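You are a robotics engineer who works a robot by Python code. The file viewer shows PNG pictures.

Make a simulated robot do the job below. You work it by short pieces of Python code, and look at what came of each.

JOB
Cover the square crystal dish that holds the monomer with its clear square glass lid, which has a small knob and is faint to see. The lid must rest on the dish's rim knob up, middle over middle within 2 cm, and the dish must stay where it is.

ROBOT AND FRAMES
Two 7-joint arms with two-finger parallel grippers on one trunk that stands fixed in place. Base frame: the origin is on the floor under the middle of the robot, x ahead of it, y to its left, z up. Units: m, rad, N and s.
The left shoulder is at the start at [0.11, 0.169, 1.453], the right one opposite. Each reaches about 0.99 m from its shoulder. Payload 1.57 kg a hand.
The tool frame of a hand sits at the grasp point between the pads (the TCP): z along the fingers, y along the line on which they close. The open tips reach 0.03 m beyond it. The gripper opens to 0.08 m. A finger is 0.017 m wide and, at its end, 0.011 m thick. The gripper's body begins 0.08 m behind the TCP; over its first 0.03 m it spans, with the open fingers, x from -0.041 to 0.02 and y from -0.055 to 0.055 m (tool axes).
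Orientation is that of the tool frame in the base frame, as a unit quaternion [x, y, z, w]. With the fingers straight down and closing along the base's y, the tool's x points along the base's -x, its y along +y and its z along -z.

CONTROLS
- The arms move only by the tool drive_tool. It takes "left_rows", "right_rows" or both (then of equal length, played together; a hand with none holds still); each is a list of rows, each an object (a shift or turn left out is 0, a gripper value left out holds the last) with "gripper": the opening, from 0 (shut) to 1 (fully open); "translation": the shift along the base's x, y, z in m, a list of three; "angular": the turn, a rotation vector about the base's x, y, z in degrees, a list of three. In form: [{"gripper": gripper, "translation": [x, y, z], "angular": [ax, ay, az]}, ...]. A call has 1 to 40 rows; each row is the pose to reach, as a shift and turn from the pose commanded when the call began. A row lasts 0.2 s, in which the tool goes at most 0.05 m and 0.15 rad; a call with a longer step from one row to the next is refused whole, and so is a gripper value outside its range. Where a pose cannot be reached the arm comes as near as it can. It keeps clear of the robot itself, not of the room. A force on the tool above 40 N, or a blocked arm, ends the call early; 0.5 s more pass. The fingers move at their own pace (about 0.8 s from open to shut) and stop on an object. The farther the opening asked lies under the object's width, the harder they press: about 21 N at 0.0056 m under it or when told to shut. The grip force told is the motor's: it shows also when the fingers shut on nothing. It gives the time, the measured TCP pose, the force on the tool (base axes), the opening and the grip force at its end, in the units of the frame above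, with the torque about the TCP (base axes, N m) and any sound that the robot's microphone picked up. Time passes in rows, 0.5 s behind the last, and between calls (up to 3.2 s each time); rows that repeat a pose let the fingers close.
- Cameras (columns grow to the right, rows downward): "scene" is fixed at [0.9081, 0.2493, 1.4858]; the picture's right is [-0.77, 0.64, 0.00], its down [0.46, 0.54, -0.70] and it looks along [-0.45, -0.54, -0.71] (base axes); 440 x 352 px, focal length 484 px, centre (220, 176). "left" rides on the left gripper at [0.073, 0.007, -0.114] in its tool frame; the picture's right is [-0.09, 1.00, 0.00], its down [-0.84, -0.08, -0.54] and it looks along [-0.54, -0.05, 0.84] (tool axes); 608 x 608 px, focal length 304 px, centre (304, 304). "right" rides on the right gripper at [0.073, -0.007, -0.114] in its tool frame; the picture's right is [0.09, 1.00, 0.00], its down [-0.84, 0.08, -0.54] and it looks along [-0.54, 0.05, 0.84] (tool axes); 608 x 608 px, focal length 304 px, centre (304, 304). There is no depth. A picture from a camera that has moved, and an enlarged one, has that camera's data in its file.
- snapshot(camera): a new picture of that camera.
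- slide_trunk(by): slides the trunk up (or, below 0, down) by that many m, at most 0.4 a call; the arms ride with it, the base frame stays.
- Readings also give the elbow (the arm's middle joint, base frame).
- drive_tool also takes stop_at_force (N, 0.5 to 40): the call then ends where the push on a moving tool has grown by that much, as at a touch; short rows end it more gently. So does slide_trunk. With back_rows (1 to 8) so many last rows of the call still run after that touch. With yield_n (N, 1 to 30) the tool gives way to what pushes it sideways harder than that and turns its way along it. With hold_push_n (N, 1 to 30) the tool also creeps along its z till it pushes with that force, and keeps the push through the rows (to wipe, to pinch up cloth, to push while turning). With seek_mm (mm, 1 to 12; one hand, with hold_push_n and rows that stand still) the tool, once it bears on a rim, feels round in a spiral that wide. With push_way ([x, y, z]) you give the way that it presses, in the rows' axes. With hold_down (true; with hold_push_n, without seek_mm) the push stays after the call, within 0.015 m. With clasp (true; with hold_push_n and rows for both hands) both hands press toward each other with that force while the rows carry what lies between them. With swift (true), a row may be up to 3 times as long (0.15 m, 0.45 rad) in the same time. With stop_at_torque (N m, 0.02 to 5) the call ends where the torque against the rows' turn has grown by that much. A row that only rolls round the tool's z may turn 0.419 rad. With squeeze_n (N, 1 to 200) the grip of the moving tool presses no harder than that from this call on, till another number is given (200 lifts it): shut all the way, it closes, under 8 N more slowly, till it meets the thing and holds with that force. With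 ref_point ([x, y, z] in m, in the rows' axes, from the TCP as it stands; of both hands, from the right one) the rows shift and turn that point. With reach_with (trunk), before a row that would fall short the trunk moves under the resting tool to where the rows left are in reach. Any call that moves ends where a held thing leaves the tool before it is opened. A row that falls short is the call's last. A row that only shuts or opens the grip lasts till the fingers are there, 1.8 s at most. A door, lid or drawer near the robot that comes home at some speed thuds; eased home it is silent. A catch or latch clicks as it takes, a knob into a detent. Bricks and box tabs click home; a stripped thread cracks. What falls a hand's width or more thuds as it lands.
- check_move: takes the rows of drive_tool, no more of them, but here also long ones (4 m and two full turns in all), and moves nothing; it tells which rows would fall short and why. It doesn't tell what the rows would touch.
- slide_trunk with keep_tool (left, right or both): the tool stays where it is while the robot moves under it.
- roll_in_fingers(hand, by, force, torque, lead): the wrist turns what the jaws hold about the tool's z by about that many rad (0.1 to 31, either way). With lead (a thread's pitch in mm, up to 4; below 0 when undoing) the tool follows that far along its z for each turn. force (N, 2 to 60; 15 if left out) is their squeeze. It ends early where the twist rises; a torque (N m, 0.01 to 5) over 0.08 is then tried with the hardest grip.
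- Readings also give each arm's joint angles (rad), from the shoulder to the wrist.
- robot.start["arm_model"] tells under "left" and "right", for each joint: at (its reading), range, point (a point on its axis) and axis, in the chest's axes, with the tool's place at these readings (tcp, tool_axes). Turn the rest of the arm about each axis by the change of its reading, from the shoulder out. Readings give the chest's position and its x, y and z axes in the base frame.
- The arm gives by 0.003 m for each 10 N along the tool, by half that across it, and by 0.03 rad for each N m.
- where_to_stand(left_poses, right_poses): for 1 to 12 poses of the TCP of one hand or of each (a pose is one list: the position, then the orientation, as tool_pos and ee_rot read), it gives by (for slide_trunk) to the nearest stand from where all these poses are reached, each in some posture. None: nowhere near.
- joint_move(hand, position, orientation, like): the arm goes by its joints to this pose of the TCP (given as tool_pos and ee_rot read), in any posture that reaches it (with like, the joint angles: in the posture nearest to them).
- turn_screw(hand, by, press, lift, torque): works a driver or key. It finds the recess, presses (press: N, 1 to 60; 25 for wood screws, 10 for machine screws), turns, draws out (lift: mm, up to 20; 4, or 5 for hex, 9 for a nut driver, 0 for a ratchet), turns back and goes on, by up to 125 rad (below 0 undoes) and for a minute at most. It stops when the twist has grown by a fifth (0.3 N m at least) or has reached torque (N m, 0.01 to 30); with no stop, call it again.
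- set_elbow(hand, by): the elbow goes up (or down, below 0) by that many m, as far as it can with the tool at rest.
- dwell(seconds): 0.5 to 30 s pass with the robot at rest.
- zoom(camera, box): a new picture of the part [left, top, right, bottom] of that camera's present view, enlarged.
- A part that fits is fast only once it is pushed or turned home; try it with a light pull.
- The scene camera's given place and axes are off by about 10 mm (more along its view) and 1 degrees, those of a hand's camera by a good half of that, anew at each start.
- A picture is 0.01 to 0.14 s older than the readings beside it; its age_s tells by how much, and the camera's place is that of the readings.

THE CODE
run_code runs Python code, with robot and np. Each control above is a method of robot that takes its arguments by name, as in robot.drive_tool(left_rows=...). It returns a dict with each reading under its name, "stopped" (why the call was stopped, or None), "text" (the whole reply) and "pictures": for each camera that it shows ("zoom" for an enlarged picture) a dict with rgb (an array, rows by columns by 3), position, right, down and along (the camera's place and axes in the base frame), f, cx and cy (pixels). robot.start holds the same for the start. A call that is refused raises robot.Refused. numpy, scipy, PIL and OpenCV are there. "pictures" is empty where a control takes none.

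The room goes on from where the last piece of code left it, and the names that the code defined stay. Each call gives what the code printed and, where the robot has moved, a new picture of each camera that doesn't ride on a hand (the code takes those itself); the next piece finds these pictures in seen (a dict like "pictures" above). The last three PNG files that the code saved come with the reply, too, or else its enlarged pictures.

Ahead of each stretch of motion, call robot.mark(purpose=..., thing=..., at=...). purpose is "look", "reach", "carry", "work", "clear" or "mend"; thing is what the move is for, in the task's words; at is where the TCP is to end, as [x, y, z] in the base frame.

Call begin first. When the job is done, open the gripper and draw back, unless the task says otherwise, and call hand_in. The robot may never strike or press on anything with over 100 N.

Request:
begin()

```text
The code runs in /workdir/runs/start0.
t: 0.0
left_tool_pos: [0.7142, 0.0378, 1.1496]
left_ee_rot: [-0.001, 1.0, 0.0, 0.0]
left_wrist_force: [-0.3, 0.2, -0.7]
left_wrist_torque: [-0.03, 0.04, -0.01]
left_width: 0.0801
left_grip_force: 0.0
left_joint angles: [-0.103, 0.613, -0.073, 0.012, 0.04, -0.628, 0.257]
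left_elbow: [0.5201, 0.0912, 1.393]
right_tool_pos: [0.5994, -0.4202, 1.0351]
right_ee_rot: [0.0, 1.0, 0.0, 0.0]
right_wrist_force: [-0.6, 0.6, 0.2]
right_wrist_torque: [0.02, 0.01, 0.02]
right_width: 0.08
right_grip_force: 0.1
right_joint angles: [1.229, 0.398, -0.552, 0.176, -0.379, -0.689, -0.342]
right_elbow: [0.4147, -0.3544, 1.2555]
trunk travel left (down, up): [-0.767, 0.123]
chest position: [0.0043, -0.0018, 1.3674]
chest axes: [[1.0, -0.0002, -0.0034], [0.0002, 1.0, 0.001], [0.0034, -0.0011, 1.0]]
at 0 s; pictures: scene
```

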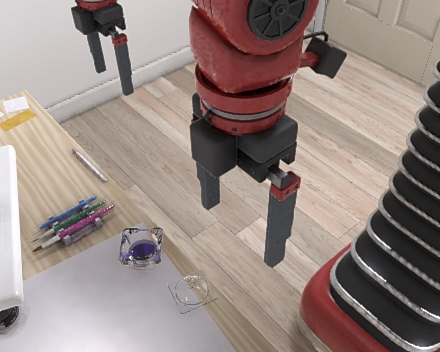

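```python
from PIL import Image
print({k:v for k,v in robot.start.items() if k not in ('pictures','text')})
def save(p,name,scale=1):
    im=Image.fromarray(np.asarray(p['rgb']).astype(np.uint8))
    if scale!=1: im=im.resize((int(im.width*scale),int(im.height*scale)),Image.LANCZOS)
    im.save(name)
def info(p): return {k:(np.round(v,4).tolist() if k!='rgb' else np.asarray(v).shape) for k,v in p.items()}
L0=robot.snapshot(camera='left')['pictures']['left']
R0=robot.snapshot(camera='right')['pictures']['right']
Z0=robot.zoom(camera='scene',box=[105,210,235,330])['pictures']['zoom']
for p in (L0,R0,Z0): print(info(p))
save(L0,'L0.png');save(R0,'R0.png');save(Z0,'Z0.png')
```

```text
{'stopped': None, 't': 0.0, 'left_tool_pos': [0.7142, 0.0378, 1.1496], 'left_ee_rot': [-0.001, 1.0, 0.0, 0.0], 'left_wrist_force': [-0.3, 0.2, -0.7], 'left_wrist_torque': [-0.03, 0.04, -0.01], 'left_width': 0.0801, 'left_grip_force': 0.0, 'left_joint angles': [-0.103, 0.613, -0.073, 0.012, 0.04, -0.628, 0.257], 'left_elbow': [0.5201, 0.0912, 1.393], 'right_tool_pos': [0.5994, -0.4202, 1.0351], 'right_ee_rot': [0.0, 1.0, 0.0, 0.0], 'right_wrist_force': [-0.6, 0.6, 0.2], 'right_wrist_torque': [0.02, 0.01, 0.02], 'right_width': 0.08, 'right_grip_force': 0.1, 'right_joint angles': [1.229, 0.398, -0.552, 0.176, -0.379, -0.689, -0.342], 'right_elbow': [0.4147, -0.3544, 1.2555], 'trunk travel left (down, up)': [-0.767, 0.123], 'chest position': [0.0043, -0.0018, 1.3674], 'chest axes': [[1.0, -0.0002, -0.0034], [0.0002, 1.0, 0.001], [0.0034, -0.0011, 1.0]], 'arm_model': {'left': {'at': [-0.10263, 0.61313, -0.0733, 0.01187, 0.03997, -0.62762, 0.25639], 'range': [[-2.46091, 2.46091], [-0.41888, 0.64577], [-0.62832, 0.62832], [-0.29671, 0.64577], [-2.86234, 2.86234], [-0.68068, 0.68068], [-3.00197, 3.00197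]], 'point': [[0.1051, 0.1709, 0.0857], [0.1925, 0.1618, -0.0655], [0.3023, 0.1463, -0.0346], [0.516, 0.0904, 0.0306], [0.5689, 0.0766, 0.0485], [0.705, 0.0409, 0.0014], [0.7053, 0.0409, -0.0586]], 'axis': [[-0.0034, 0.001, 1.0], [-0.3076, -2.9842, 0.0021], [-0.5342, 0.0564, 1.9265], [-0.9657, -3.8786, -0.1542], [-0.9191, 0.2412, -0.3115], [-0.7611, -2.9018, -0.0015], [-0.0045, 0.0006, 1.0]], 'slides': [False, False, False, False, False, False, False], 'tcp': [0.7059, 0.0408, -0.2136], 'tool_axes': [[-1.0, 0.0002, -0.0045], [0.0002, 1.0, -0.0006], [0.0045, -0.0006, -1.0]]}, 'right': {'at': [1.22889, 0.39863, -0.55187, 0.17645, -0.37909, -0.68888, -0.34261], 'range': [[-2.46091, 2.46091], [-0.41888, 0.64577], [-0.62832, 0.62832], [-0.29671, 0.64577], [-2.86234, 2.86234], [-0.68068, 0.68068], [-3.00197, 3.00197]], 'point': [[0.1051, -0.1678, 0.0861], [0.127, -0.2279, -0.0921], [0.1889, -0.3113, -0.1308], [0.4101, -0.3525, -0.1109], [0.4576, -0.3695, -0.0832], [0.5906, -0.417, -0.1119], [0.591, -0.417, -0.1719]], 'axis': [[0.0034, -0.001, -1.0], [-2.8263, -1.0061, -0.0084], [-0.2392, 0.6877, -1.8628], [-0.5783, -3.7366, -1.3051], [0.8252, -0.2958, 0.4813], [-1.0093, -2.8251, -0.0059], [0.0064, -0.0002, -1.0]], 'slides': [False, False, False, False, False, False, False], 'tcp': [0.592, -0.417, -0.3269], 'tool_axes': [[-1.0, 0.0006, -0.0064], [0.0006, 1.0, -0.0002], [0.0064, -0.0002, -1.0]]}}}
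{'position': [0.6413, 0.0427, 1.265], 'right': [0.0922, 0.9957, 0.0008], 'down': [0.8378, -0.0779, 0.5404], 'along': [0.5381, -0.0491, -0.8415], 'f': 303.8, 'cx': 304.0, 'cy': 304.0, 'age_s': 0.027, 'rgb': (608, 608, 3)}
{'position': [0.5263, -0.4263, 1.1494], 'right': [-0.0924, 0.9957, 0.0016], 'down': [0.8368, 0.0767, 0.5421], 'along': [0.5397, 0.0515, -0.8404], 'f': 303.8, 'cx': 304.0, 'cy': 304.0, 'age_s': 0.037, 'rgb': (608, 608, 3)}
{'position': [0.9081, 0.2493, 1.4858], 'right': [-0.7658, 0.6431, 0.0], 'down': [0.4562, 0.5433, -0.7047], 'along': [-0.4532, -0.5397, -0.7095], 'f': 1418.4, 'cx': 366.7, 'cy': -99.7, 'age_s': 0.037, 'rgb': (352, 440, 3)}
at 0 s; pictures: L0.png, R0.png, Z0.png
```

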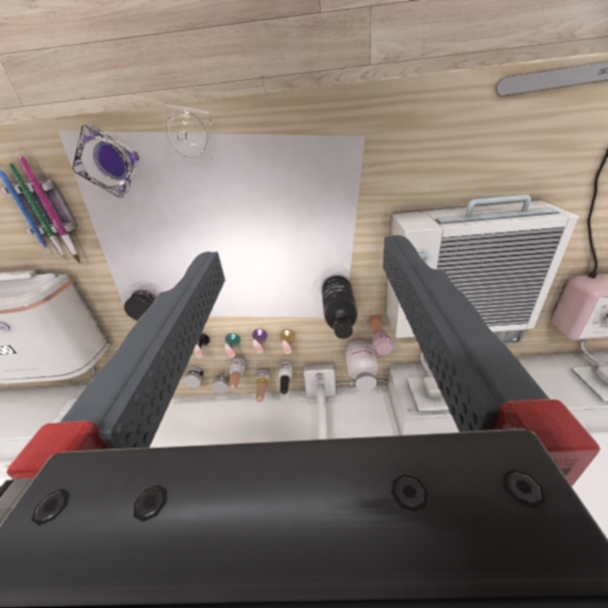

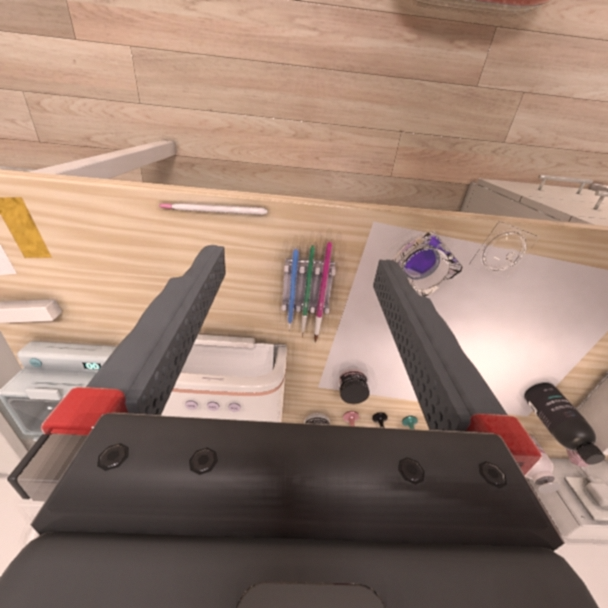

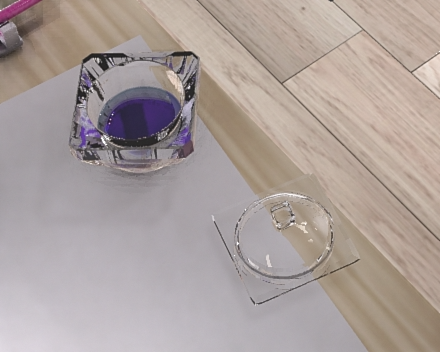

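```python
ZSl=robot.zoom(camera='scene',box=[155,260,230,320])['pictures']['zoom']
ZLl=robot.zoom(camera='left',box=[140,85,240,185])['pictures']['zoom']
ZRl=robot.zoom(camera='right',box=[455,200,555,300])['pictures']['zoom']
for p in (ZSl,ZLl,ZRl): print(info(p))
save(ZSl,'ZSl.png',2);save(ZLl,'ZLl.png',1.5);save(ZRl,'ZRl.png',1.5)
```

```text
{'position': [0.9081, 0.2493, 1.4858], 'right': [-0.7658, 0.6431, 0.0], 'down': [0.4562, 0.5433, -0.7047], 'along': [-0.4532, -0.5397, -0.7095], 'f': 2836.9, 'cx': 381.3, 'cy': -492.8, 'age_s': 0.037, 'rgb': (352, 440, 3)}
{'position': [0.6413, 0.0427, 1.265], 'right': [0.0922, 0.9957, 0.0008], 'down': [0.8378, -0.0779, 0.5404], 'along': [0.5381, -0.0491, -0.8415], 'f': 1847.3, 'cx': 997.1, 'cy': 1331.5, 'age_s': 0.027, 'rgb': (608, 608, 3)}
{'position': [0.5263, -0.4263, 1.1494], 'right': [-0.0924, 0.9957, 0.0016], 'down': [0.8368, 0.0767, 0.5421], 'along': [0.5397, 0.0515, -0.8404], 'f': 1847.3, 'cx': -918.1, 'cy': 632.3, 'age_s': 0.037, 'rgb': (608, 608, 3)}
at 0 s; pictures: ZSl.png, ZLl.png, ZRl.png
```

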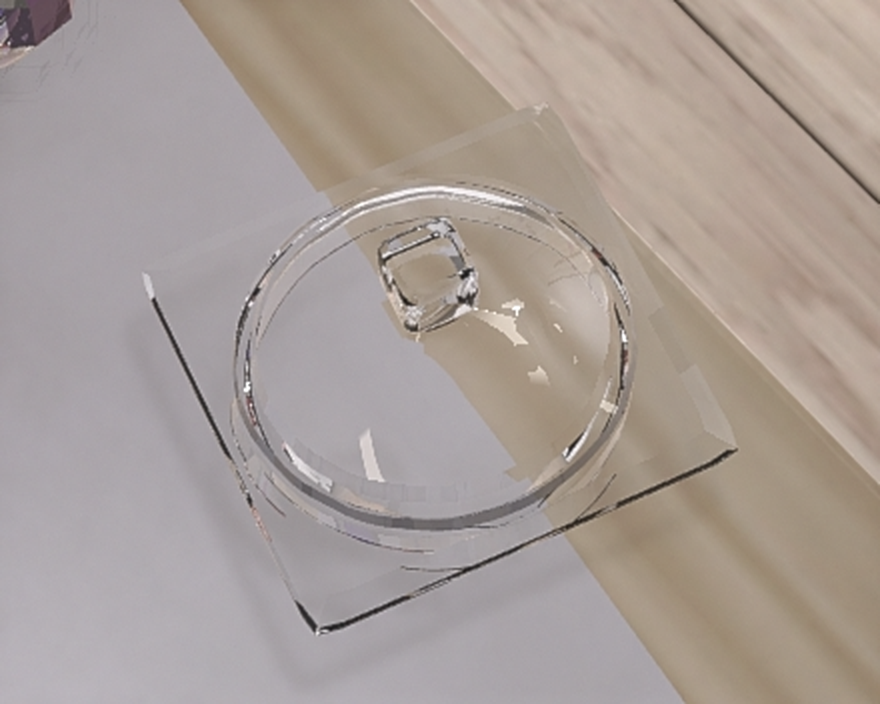

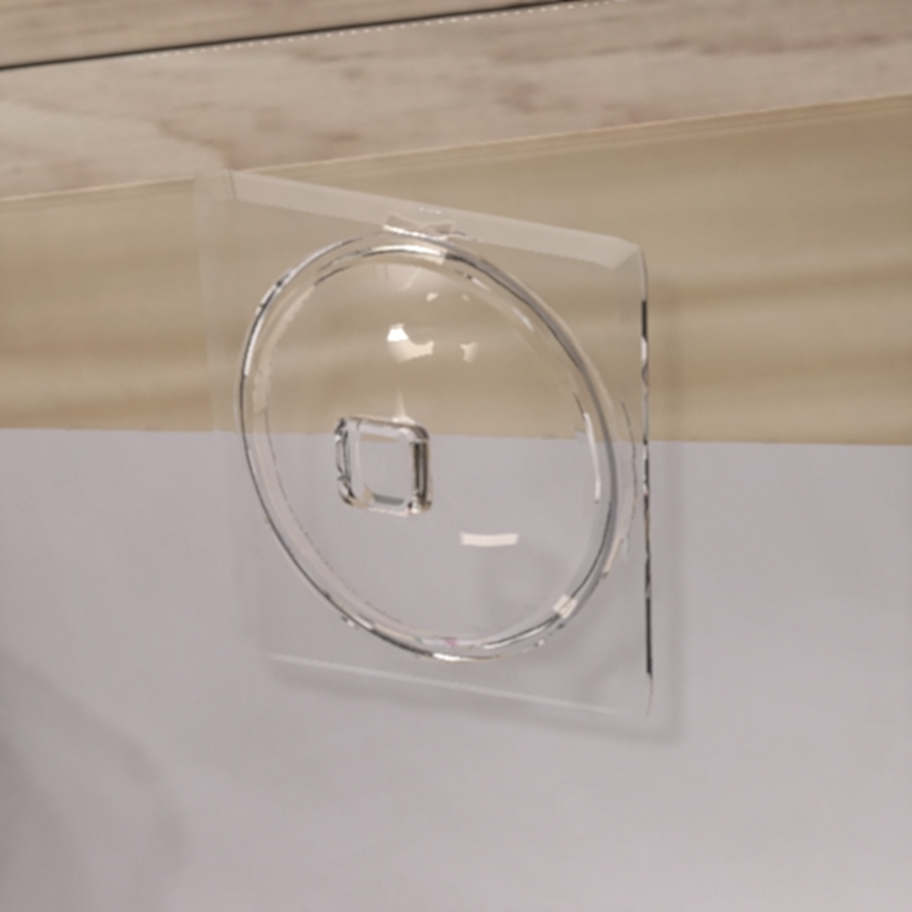

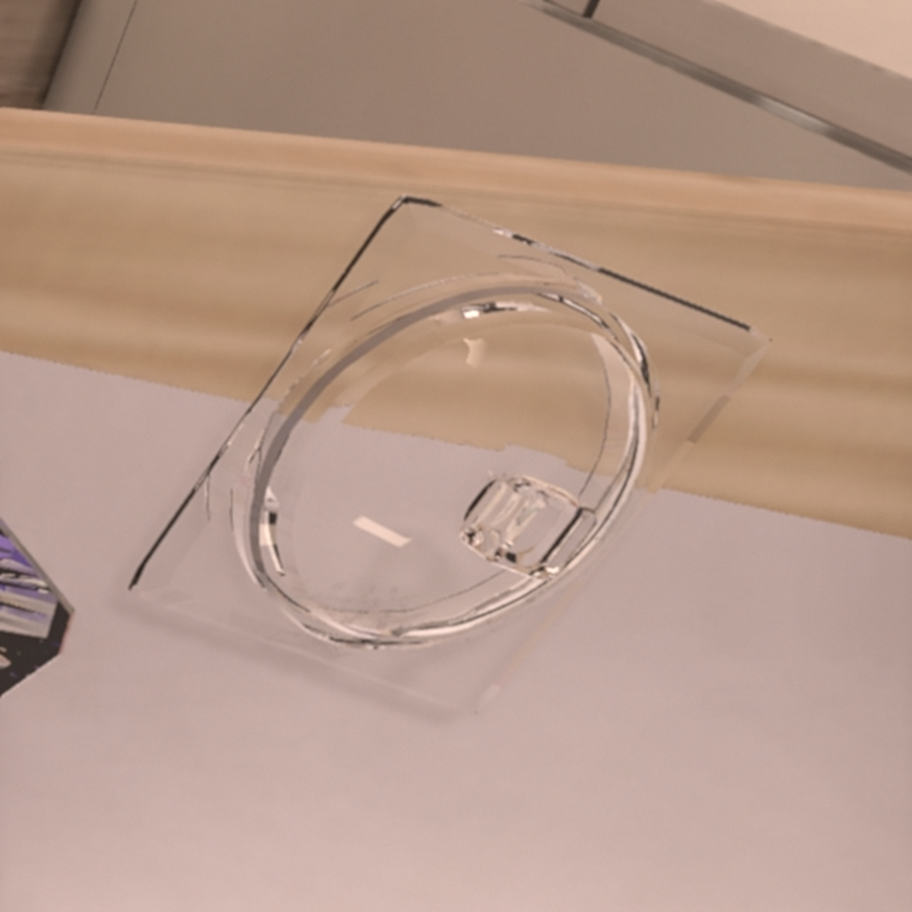

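```python
ZSd=robot.zoom(camera='scene',box=[105,218,180,278])['pictures']['zoom']
ZLd=robot.zoom(camera='left',box=[55,110,155,210])['pictures']['zoom']
ZRd=robot.zoom(camera='right',box=[380,215,480,315])['pictures']['zoom']
for p in (ZSd,ZLd,ZRd): print(info(p))
save(ZSd,'ZSd.png',2);save(ZLd,'ZLd.png',1.5);save(ZRd,'ZRd.png',1.5)
```

```text
{'position': [0.9081, 0.2493, 1.4858], 'right': [-0.7658, 0.6431, 0.0], 'down': [0.4562, 0.5433, -0.7047], 'along': [-0.4532, -0.5397, -0.7095], 'f': 2836.9, 'cx': 674.7, 'cy': -246.4, 'age_s': 0.037, 'rgb': (352, 440, 3)}
{'position': [0.6413, 0.0427, 1.265], 'right': [0.0922, 0.9957, 0.0008], 'down': [0.8378, -0.0779, 0.5404], 'along': [0.5381, -0.0491, -0.8415], 'f': 1847.3, 'cx': 1513.9, 'cy': 1179.5, 'age_s': 0.027, 'rgb': (608, 608, 3)}
{'position': [0.5263, -0.4263, 1.1494], 'right': [-0.0924, 0.9957, 0.0016], 'down': [0.8368, 0.0767, 0.5421], 'along': [0.5397, 0.0515, -0.8404], 'f': 1847.3, 'cx': -462.1, 'cy': 541.1, 'age_s': 0.037, 'rgb': (608, 608, 3)}
at 0 s; pictures: ZSd.png, ZLd.png, ZRd.png
```

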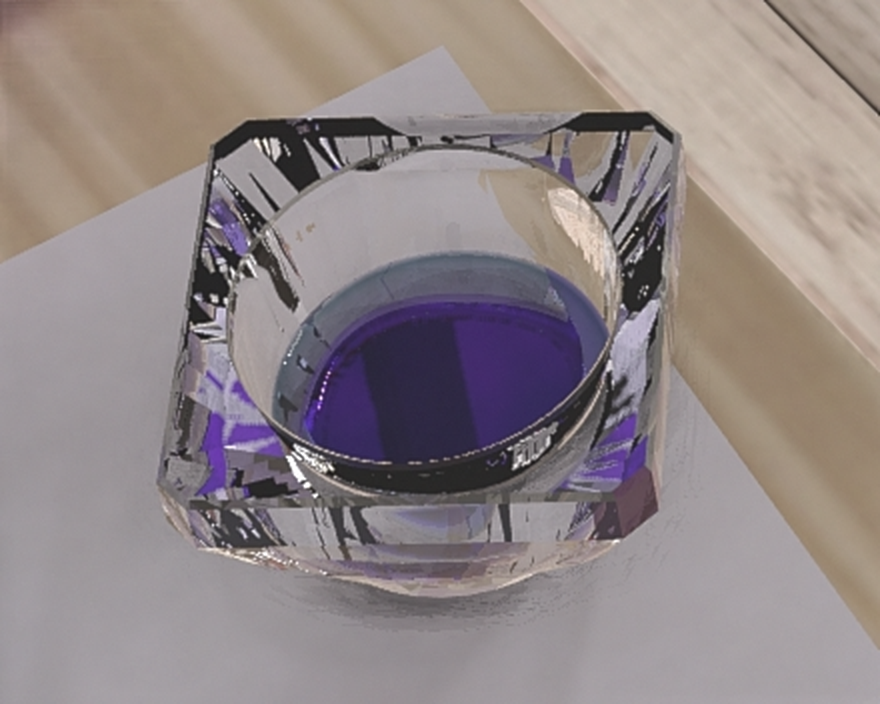

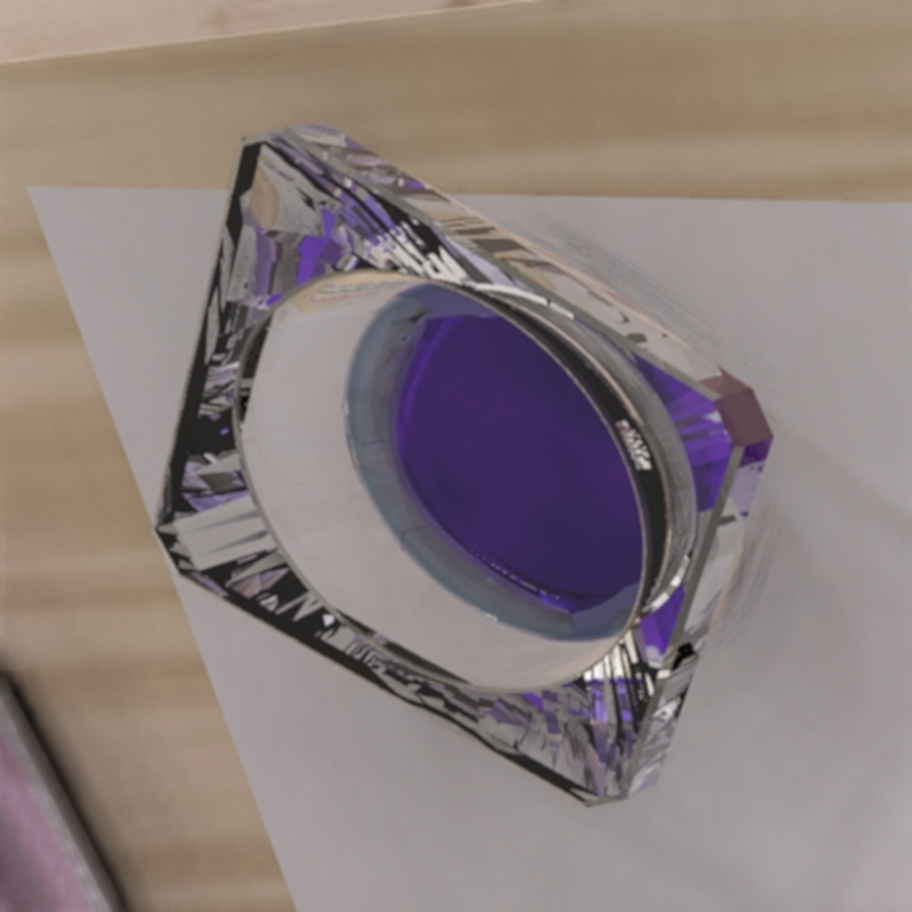

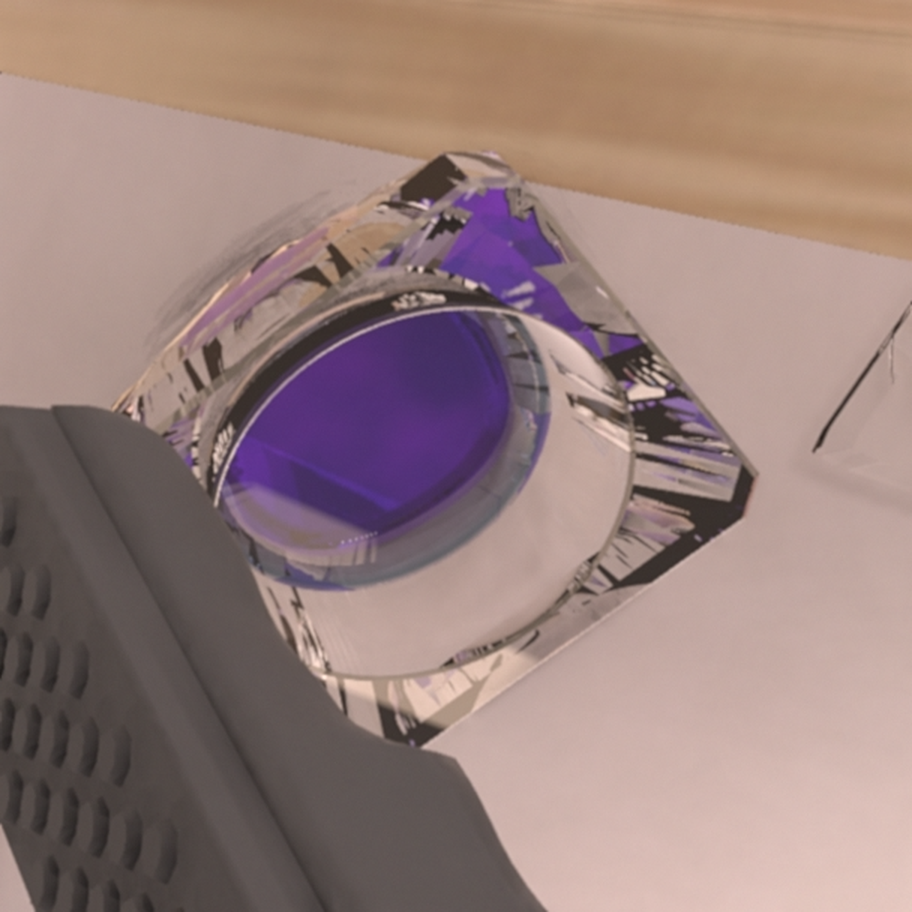

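```python
def ray(p,u,v,s=1):
    u=u/s;v=v/s
    d=np.array(p['along'])+np.array(p['right'])*(u-p['cx'])/p['f']+np.array(p['down'])*(v-p['cy'])/p['f']
    return np.array(p['position']),d/np.linalg.norm(d)
def tri(rs):
    A=np.zeros((3,3));b=np.zeros(3)
    for o,d in rs:
        M=np.eye(3)-np.outer(d,d);A+=M;b+=M@o
    x=np.linalg.solve(A,b)
    return x,[float(np.linalg.norm(np.cross(x-o,d))) for o,d in rs]
def proj(p,X,s=1):
    d=np.asarray(X)-np.array(p['position']);z=d@np.array(p['along'])
    return np.stack([p['cx']+p['f']*(d@np.array(p['right']))/z,p['cy']+p['f']*(d@np.array(p['down']))/z],-1)*s
def onz(r,z):
    o,d=r;return o+d*(z-o[2])/d[2]
pts={'far-y':((143,270),(255,655),(130,588)),'near-y':((545,103),(195,170),(403,198)),'near+y':((738,450),(642,246),(770,340)),'far+y':((318,633),(652,712),(478,712)),
 'knob':((428,273),(383,466),(528,526))}
for k,(a,b,c) in pts.items():
    rs=[ray(ZSl,*a,2),ray(ZLl,*b,1.5),ray(ZRl,*c,1.5)]
    x,e=tri(rs);x2,e2=tri(rs[1:]);print(k,x.round(4),np.round(e,4),x2.round(4),np.round(e2,4))
x,e=tri([ray(ZSd,443,46,2),ray(ZLd,28,185,1.5),ray(R0,373,223)]);print('mat corner',x,e)
x,e=tri([ray(ZLd,28,185,1.5),ray(R0,373,223)]);print('mat corner',x,e)
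x,e=tri([ray(L0,128,316),ray(R0,320,387)]);print('mat corner far',x,e)
rs=[ray(ZSd,422,305,2),ray(ZLd,440,482,1.5),ray(ZRd,422,492,1.5)]
print('dish',tri(rs),tri(rs[1:]))
```

```text
far-y [ 0.6853 -0.1693  0.7529] [0.006  0.0018 0.0074] [ 0.6878 -0.1713  0.7525] [0.0044 0.0044]
near-y [ 0.6204 -0.1542  0.7535] [0.006  0.004  0.0083] [ 0.6222 -0.1569  0.7551] [0.0057 0.0057]
near+y [ 0.6362 -0.0892  0.7525] [0.0059 0.0036 0.0085] [ 0.6383 -0.0916  0.7531] [0.0058 0.0058]
far+y [ 0.7008 -0.105   0.7529] [0.006  0.0026 0.0079] [ 0.703  -0.1072  0.7532] [0.005 0.005]
knob [ 0.6604 -0.1301  0.7758] [0.0059 0.0031 0.0076] [ 0.6623 -0.1327  0.7768] [0.0049 0.0049]
mat corner [ 0.63825887 -0.31838343  0.7490333 ] [0.0069220594768455304, 0.0043018646899661405, 0.008766565327676244]
mat corner [ 0.6398031  -0.32104531  0.75206954] [0.005836748860286953, 0.005836748860286937]
mat corner far [ 0.96790961 -0.35381638  0.74830377] [0.000546422570241656, 0.0005464225702415765]
dish (array([ 0.68248713, -0.24707667,  0.78847674]), [0.005776265127681179, 0.003696593652201758, 0.006295717775027296]) (array([ 0.68317193, -0.24973662,  0.79152803]), [0.0040185452653668284, 0.004018545265366989])
at 0 s; pictures: none, as the robot has not moved
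```

```python
from scipy.spatial.transform import Rotation as Rot
for nm,p,s,P in (('scene',ZSd,2,[(213,147),(247,122),(647,113),(680,134),(600,500),(188,503),(157,482)]),('left',ZLd,1.5,[(157,528),(243,140),(268,132),(715,393),(745,445),(625,795),(590,805),(180,572)]),('right',ZRd,1.5,[(520,180),(757,475),(745,515),(422,746)])):
    X=np.array([onz(ray(p,*q,s),0.789) for q in P]);print(nm);print(X.round(4))
    D=np.diff(np.vstack([X,X[:1]]),axis=0);print(np.linalg.norm(D,axis=1).round(4),np.degrees(np.arctan2(D[:,1],D[:,0])).round(1))
p0=np.array(robot.start['right_tool_pos'])
def row(p,yaw,g=None,p0=p0,yaw0=0):
    r={'translation':(np.array(p)-p0).tolist(),'angular':[0,0,yaw-yaw0]}
    if g is not None:r['gripper']=g
    return r
print(robot.check_move(right_rows=[row([0.661,-0.131,0.86],-13),row([0.661,-0.131,0.80],-13),row([0.661,-0.131,0.87],-13),row([0.683,-0.248,0.87],-38),row([0.683,-0.248,0.835],-38),row([0.66,-0.27,0.96],-38)])['text'])
ZF=robot.zoom(camera='right',box=[170,215,430,345])['pictures']['zoom'];print(info(ZF));save(ZF,'ZF.png',2)
```

```text
scene
[[ 0.6887 -0.287   0.789 ]
 [ 0.682  -0.2878  0.789 ]
 [ 0.6331 -0.2491  0.789 ]
 [ 0.6316 -0.2424  0.789 ]
 [ 0.6803 -0.1938  0.789 ]
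 [ 0.7271 -0.2324  0.789 ]
 [ 0.7287 -0.2386  0.789 ]]
[0.0068 0.0624 0.0069 0.0688 0.0607 0.0063 0.0628] [-173.   141.6  102.8   44.9  -39.5  -76.1 -129.5]
left
[[ 0.6819 -0.297   0.789 ]
 [ 0.6323 -0.2577  0.789 ]
 [ 0.6316 -0.2535  0.789 ]
 [ 0.6714 -0.2014  0.789 ]
 [ 0.6789 -0.1997  0.789 ]
 [ 0.7284 -0.2401  0.789 ]
 [ 0.7294 -0.2466  0.789 ]
 [ 0.6884 -0.2966  0.789 ]]
[0.0633 0.0042 0.0655 0.0077 0.0639 0.0066 0.0647 0.0066] [ 141.6   98.7   52.6   13.3  -39.3  -81.  -129.3 -176.5]
right
[[ 0.6417 -0.2505  0.789 ]
 [ 0.6814 -0.2021  0.789 ]
 [ 0.6878 -0.2014  0.789 ]
 [ 0.7303 -0.2359  0.789 ]]
[0.0626 0.0064 0.0548 0.0898] [  50.6    6.   -39.  -170.7]
right hand would fall short: row 5 (row 5: the arm can't take that pose from this posture; short by 0.009 m and 0.0 rad; another posture of the arm reaches the last pose; with reach_with the robot looks for a place from which the rows are in reach)
{'position': [0.5263, -0.4263, 1.1494], 'right': [-0.0924, 0.9957, 0.0016], 'down': [0.8368, 0.0767, 0.5421], 'along': [0.5397, 0.0515, -0.8404], 'f': 710.5, 'cx': 313.4, 'cy': 360.1, 'age_s': 0.037, 'rgb': (608, 608, 3)}
at 0 s; pictures: scene, ZF.png
```

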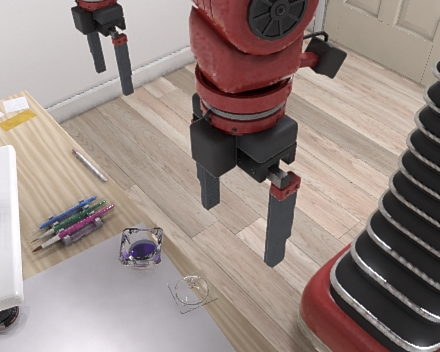

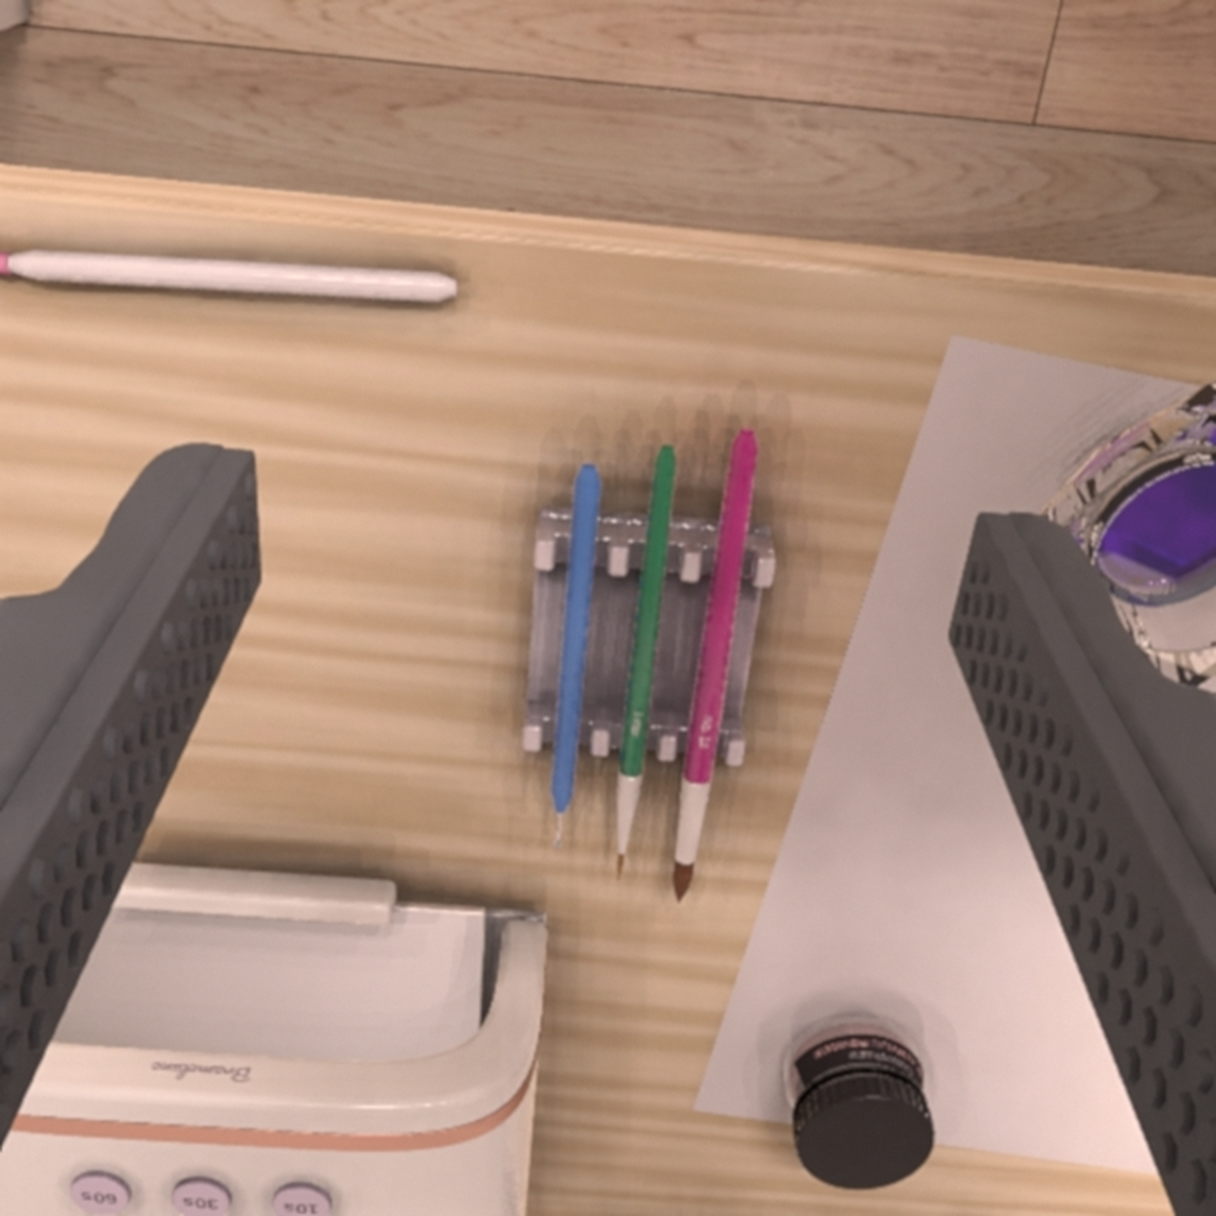

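```python
path=[row([0.661,-0.131,0.86],-13),row([0.661,-0.131,0.80],-13),row([0.661,-0.131,0.87],-13),row([0.683,-0.248,0.87],-39),row([0.683,-0.248,0.835],-39),row([0.683,-0.248,0.92],-39)]
for n in (4,5,6): print(n,robot.check_move(right_rows=path[:n])['text'])
Rr=Rot.from_quat(robot.start['right_ee_rot']).as_matrix()
for t in ([0.0085,-0.04,0.03],[-0.0085,-0.04,0.03],[0.0085,0.04,0.03],[-0.0085,0.04,0.03]):
    print(t,proj(ZF,p0+Rr@np.array(t),2).round(1))
for q in ((254,452),(261,582),(979,514),(948,637)):
    print(q,(Rr.T@(onz(ray(ZF,*q,2),p0[2]-0.03)-p0)).round(4))
def quat(yaw): return (Rot.from_euler('z',yaw,degrees=True)*Rot.from_quat([0,1,0,0])).as_quat().tolist()
print(robot.where_to_stand(right_poses=[[0.661,-0.131,0.80]+quat(-13),[0.683,-0.248,0.835]+quat(-39),[0.683,-0.248,0.92]+quat(-39)])['text'])
```

```text
4 every row is in reach
5 right hand would fall short: row 5 (row 5: the arm can't take that pose from this posture; short by 0.01 m and 0.0 rad; the last pose is in reach with the trunk moved by -0.05 m; with reach_with the robot looks for a place from which the rows are in reach)
6 right hand would fall short: row 5 (row 5: the arm can't take that pose from this posture; short by 0.01 m and 0.0 rad; another posture of the arm reaches the last pose; with reach_with the robot looks for a place from which the rows are in reach)
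[0.0085, -0.04, 0.03] [259.1 473.8]
[-0.0085, -0.04, 0.03] [266.  611.2]
[0.0085, 0.04, 0.03] [982.7 535.2]
[-0.0085, 0.04, 0.03] [949.9 665.9]
(254, 452) [ 0.011  -0.0404  0.03  ]
(261, 582) [-0.0048 -0.0404  0.03  ]
(979, 514) [0.011 0.039 0.03 ]
(948, 637) [-0.0047  0.0389  0.03  ]
by: -0.2
at 0 s; pictures: scene
```

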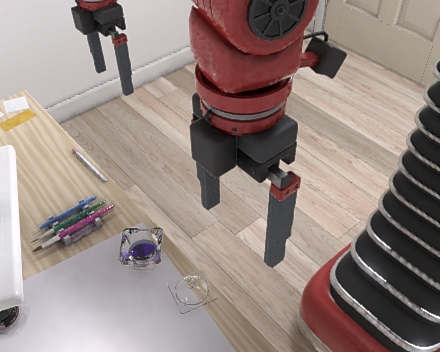

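```python
for dz in (0.0,0.05,0.08,0.1,0.12,0.15,0.2):
    W=[([0.661,-0.131,0.86],-13),([0.661,-0.131,0.795],-13),([0.661,-0.131,0.87],-13),([0.683,-0.248,0.87],-39),([0.683,-0.248,0.825],-39),([0.683,-0.248,0.92],-39)]
    print(dz,robot.check_move(right_rows=[row(np.array(p)+[0,0,dz],y) for p,y in W])['text'])
for p,y in W:
    print(p,y,robot.where_to_stand(right_poses=[p+quat(y)])['text'],'| left',robot.where_to_stand(left_poses=[p+quat(y)])['text'])
```

```text
0.0 right hand would fall short: row 5 (row 5: the arm can't take that pose from this posture; short by 0.02 m and 0.0 rad; another posture of the arm reaches the last pose; with reach_with the robot looks for a place from which the rows are in reach)
0.05 every row is in reach
0.08 every row is in reach
0.1 every row is in reach
0.12 every row is in reach
0.15 every row is in reach
0.2 right hand would fall short: row 1 (row 1: joint 3, 6 at its end (1 is at the shoulder); short by 0.197 m and 0.14 rad; another posture of the arm reaches the last pose; with reach_with the robot looks for a place from which the rows are in reach)
[0.661, -0.131, 0.86] -13 by: -0.1 | left by: None
[0.661, -0.131, 0.795] -13 by: -0.2 | left by: None
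[0.661, -0.131, 0.87] -13 by: -0.1 | left by: None
[0.683, -0.248, 0.87] -39 by: -0.2 | left by: None
[0.683, -0.248, 0.825] -39 by: -0.2 | left by: None
[0.683, -0.248, 0.92] -39 by: -0.1 | left by: None
at 0 s; pictures: scene
```

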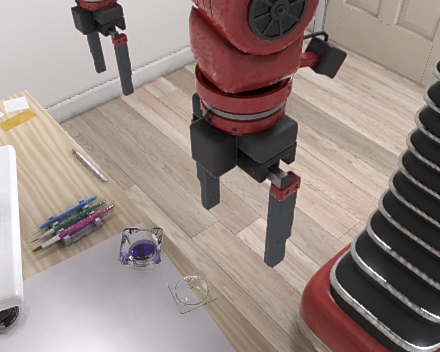

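```python
robot.mark(purpose='reach',thing='clear square glass lid',at=[0.5994,-0.4202,0.935])
r=robot.slide_trunk(by=-0.1);print(r['text'])
L1=robot.snapshot(camera='left')['pictures']['left']
R1=robot.snapshot(camera='right')['pictures']['right']
save(L1,'L1.png');save(R1,'R1.png')
```

```text
t: 1.9
left_tool_pos: [0.7134, 0.0388, 1.0483]
left_ee_rot: [-0.001, 1.0, 0.0, -0.001]
left_wrist_force: [-0.3, -0.8, 0.1]
left_wrist_torque: [-0.04, -0.04, 0.04]
left_width: 0.0801
left_grip_force: 0.0
left_joint angles: [-0.127, 0.613, -0.058, 0.012, 0.031, -0.628, 0.246]
left_elbow: [0.5218, 0.0877, 1.2979]
right_tool_pos: [0.5986, -0.4187, 0.937]
right_ee_rot: [0.001, 1.0, 0.001, -0.001]
right_wrist_force: [-0.5, -0.8, -1.0]
right_wrist_torque: [-0.01, 0.0, 0.02]
right_width: 0.08
right_grip_force: 0.1
right_joint angles: [1.225, 0.398, -0.55, 0.176, -0.379, -0.689, -0.342]
right_elbow: [0.4168, -0.355, 1.1567]
trunk travel left (down, up): [-0.667, 0.223]
chest position: [0.0042, -0.0012, 1.2695]
chest axes: [[1.0, 0.0001, -0.0032], [-0.0001, 1.0, 0.001], [0.0032, -0.001, 1.0]]
at 2 s; pictures: scene, L1.png, R1.png
```

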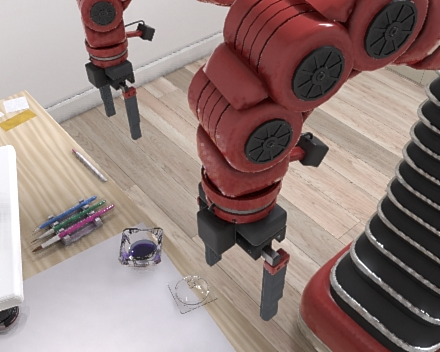

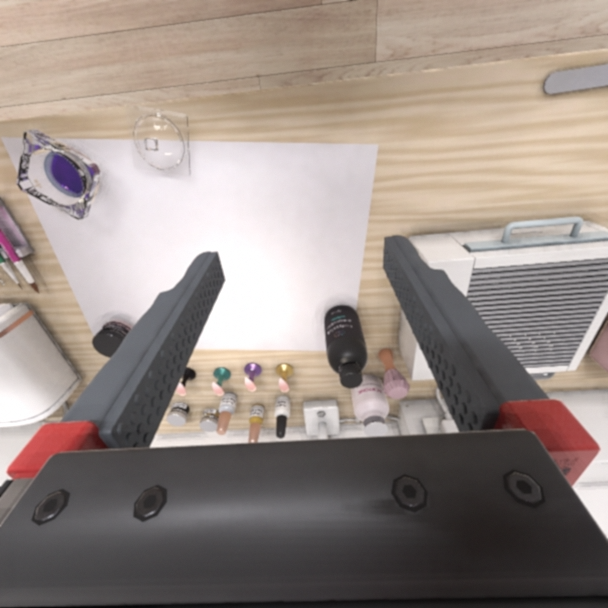

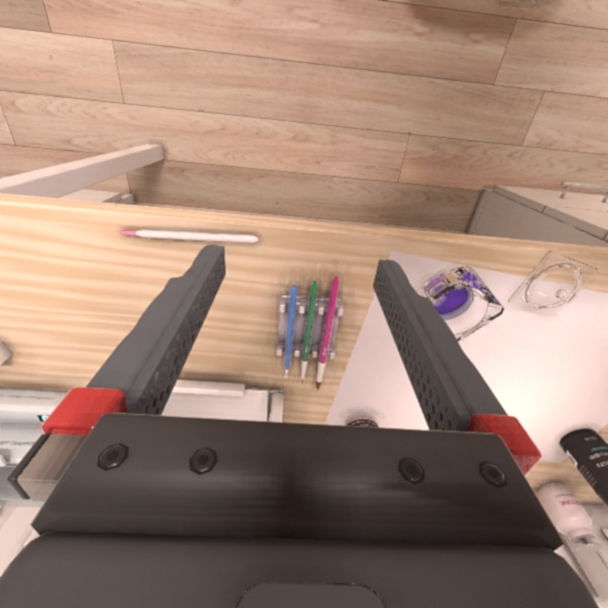

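```python
ZL1l=robot.zoom(camera='left',box=[110,92,210,192])['pictures']['zoom']
ZR1l=robot.zoom(camera='right',box=[502,235,602,335])['pictures']['zoom']
ZR1d=robot.zoom(camera='right',box=[410,250,510,350])['pictures']['zoom']
ZL1d=robot.zoom(camera='left',box=[8,122,108,222])['pictures']['zoom']
for p in (ZL1l,ZR1l,ZR1d,ZL1d): print(info(p))
save(ZL1l,'ZL1l.png',1.5);save(ZR1l,'ZR1l.png',1.5);save(ZR1d,'ZR1d.png',1.5)
```

```text
{'position': [0.6415, 0.0444, 1.1632], 'right': [0.0938, 0.9956, 0.002], 'down': [0.8394, -0.0802, 0.5376], 'along': [0.5353, -0.0488, -0.8432], 'f': 1847.3, 'cx': 1179.5, 'cy': 1289.0, 'age_s': 0.045, 'rgb': (608, 608, 3)}
{'position': [0.526, -0.4262, 1.0512], 'right': [-0.0918, 0.9957, 0.0037], 'down': [0.8375, 0.0752, 0.5411], 'along': [0.5386, 0.0527, -0.8409], 'f': 1847.3, 'cx': -1203.8, 'cy': 419.5, 'age_s': 0.022, 'rgb': (608, 608, 3)}
{'position': [0.526, -0.4262, 1.0512], 'right': [-0.0918, 0.9957, 0.0037], 'down': [0.8375, 0.0752, 0.5411], 'along': [0.5386, 0.0527, -0.8409], 'f': 1847.3, 'cx': -644.5, 'cy': 328.3, 'age_s': 0.022, 'rgb': (608, 608, 3)}
{'position': [0.6415, 0.0444, 1.1632], 'right': [0.0938, 0.9956, 0.002], 'down': [0.8394, -0.0802, 0.5376], 'along': [0.5353, -0.0488, -0.8432], 'f': 1847.3, 'cx': 1799.7, 'cy': 1106.6, 'age_s': 0.045, 'rgb': (608, 608, 3)}
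at 2 s; pictures: ZL1l.png, ZR1l.png, ZR1d.png
```

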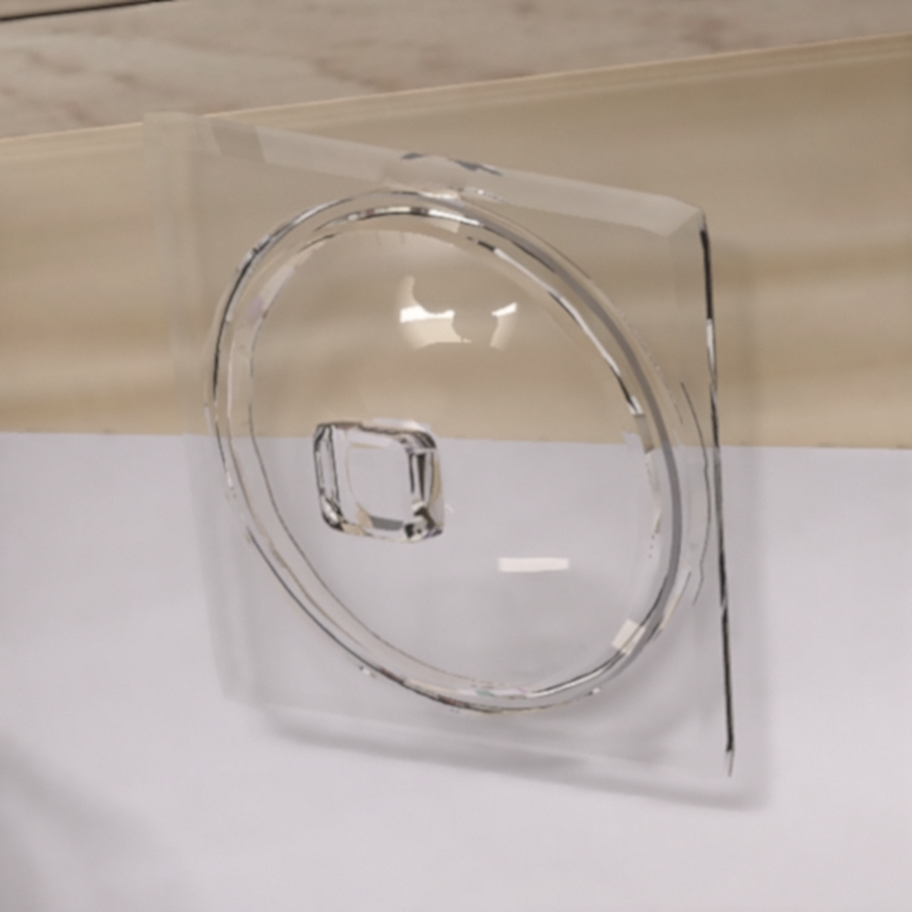

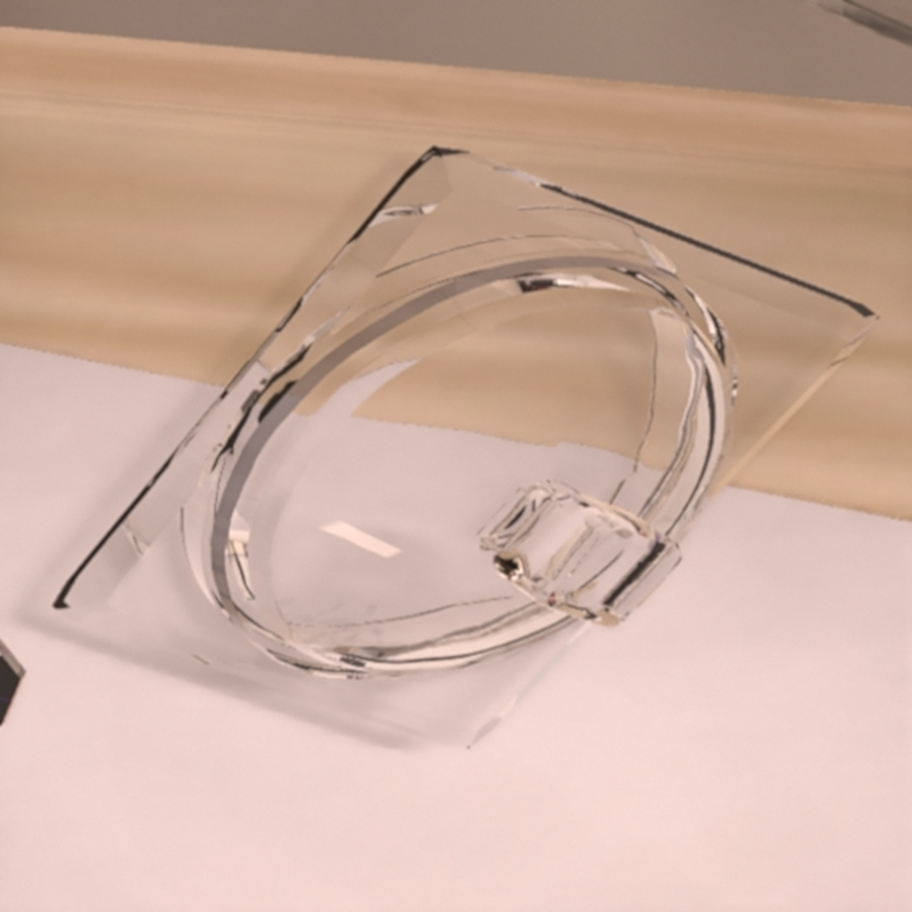

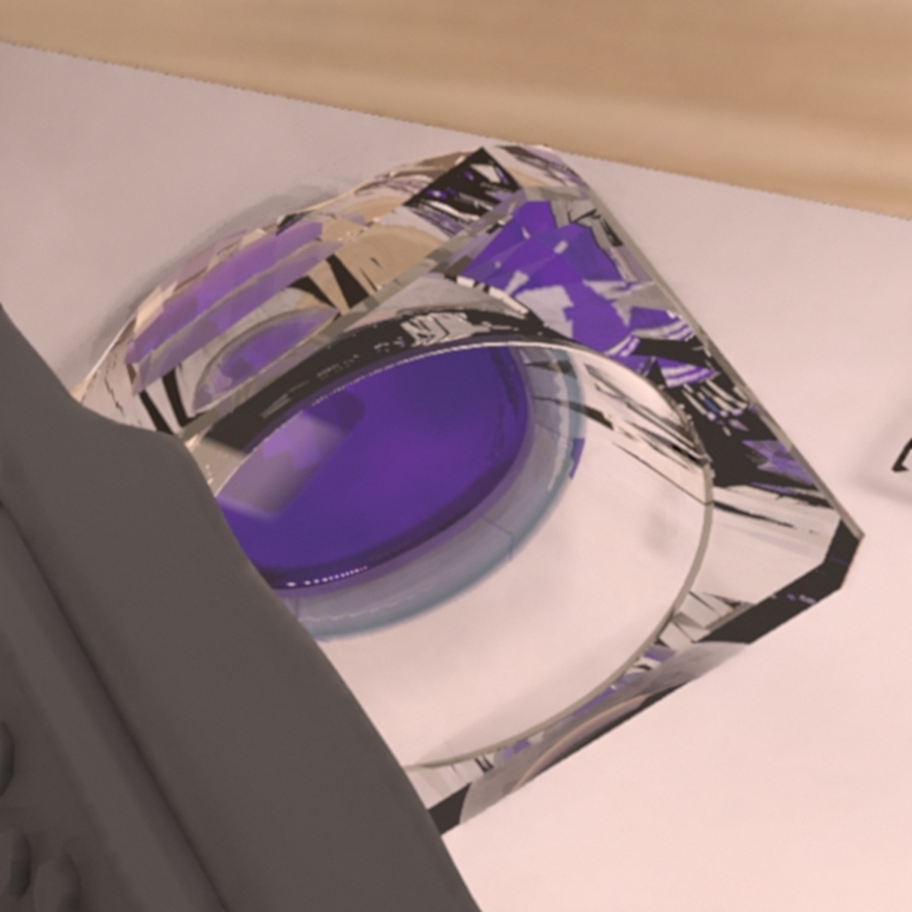

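```python
def smooth(n): 
    t=np.arange(1,n+1)/n; return 3*t**2-2*t**3
pc=np.array(r['right_tool_pos']); tgt=np.array([0.660,-0.131,0.85])
rows=[]
for s in smooth(12):
    d=(tgt-pc)*np.array([s,s,s**2])
    rows.append({'translation':d.tolist(),'angular':[0,0,-13*s],'gripper':1-0.55*s})
print(robot.check_move(right_rows=rows)['text'])
robot.mark(purpose='reach',thing='clear square glass lid',at=tgt.tolist())
r=robot.drive_tool(right_rows=rows);print(r['text'])
R2=robot.snapshot(camera='right')['pictures']['right'];L2=robot.snapshot(camera='left')['pictures']['left']
r2=r
save(R2,'R2.png',1.5);save(L2,'L2.png')
```

```text
every row is in reach
t: 5.7
left_tool_pos: [0.7137, 0.0389, 1.0481]
left_ee_rot: [-0.001, 1.0, 0.0, -0.001]
left_wrist_force: [0.1, 0.1, 0.3]
left_wrist_torque: [-0.02, 0.0, -0.06]
left_width: 0.0801
left_grip_force: 0.1
left_joint angles: [-0.136, 0.611, -0.052, 0.012, 0.026, -0.628, 0.244]
left_elbow: [0.5187, 0.0858, 1.2957]
right_tool_pos: [0.6586, -0.1291, 0.8501]
right_ee_rot: [0.113, 0.994, 0.001, 0.0]
right_wrist_force: [1.0, 0.1, 0.4]
right_wrist_torque: [0.01, 0.0, 0.02]
right_width: 0.0361
right_grip_force: 0.0
right_joint angles: [0.689, 0.374, -0.522, 0.117, -0.394, -0.593, 0.449]
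right_elbow: [0.464, -0.1736, 1.1137]
right joints allow a turn about the tool's z of: [2.618, -3.491]
trunk travel left (down, up): [-0.667, 0.223]
chest position: [0.0036, -0.0007, 1.2695]
chest axes: [[1.0, 0.0001, -0.0035], [-0.0001, 1.0, 0.0004], [0.0035, -0.0004, 1.0]]
at 6 s; pictures: scene, R2.png, L2.png
```

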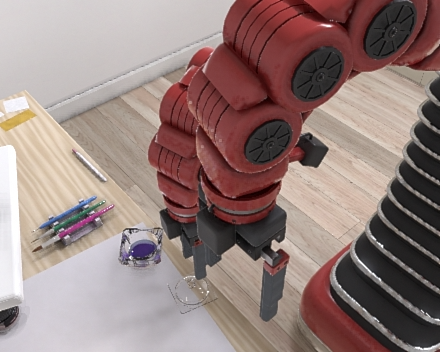

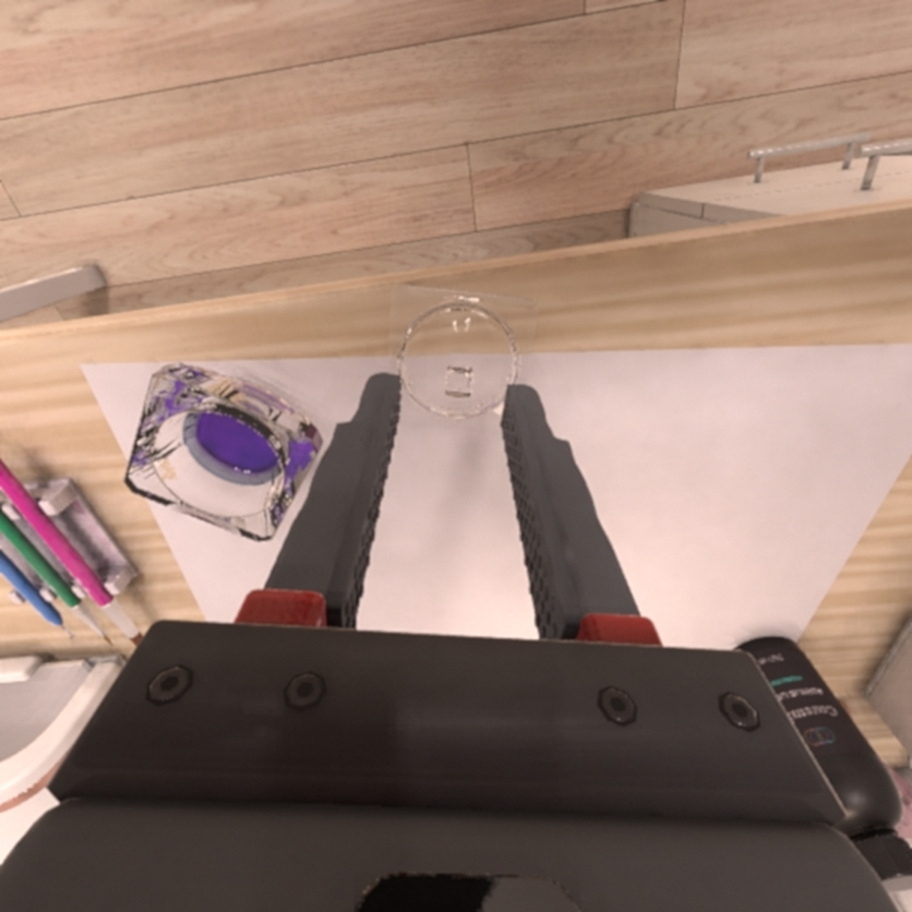

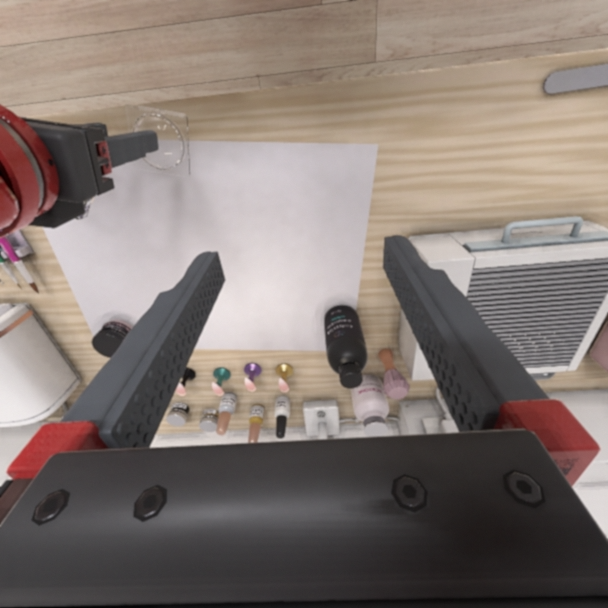

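```python
ZR2l=robot.zoom(camera='right',box=[245,180,365,300])['pictures']['zoom']
ZR2d=robot.zoom(camera='right',box=[45,210,225,390])['pictures']['zoom']
ZS2=robot.zoom(camera='scene',box=[155,250,230,310])['pictures']['zoom']
ZL2=robot.zoom(camera='left',box=[100,92,200,192])['pictures']['zoom']
save(ZR2l,'ZR2l.png',2);save(ZR2d,'ZR2d.png',2)
a=Image.fromarray(ZS2['rgb']).resize((880,704),Image.LANCZOS);b=Image.fromarray(ZL2['rgb'])
im=Image.new('RGB',(880+608,704));im.paste(a,(0,0));im.paste(b,(880,0));im.save('SL2.png')
```

```text
at 6 s; pictures: ZR2l.png, ZR2d.png, SL2.png
```

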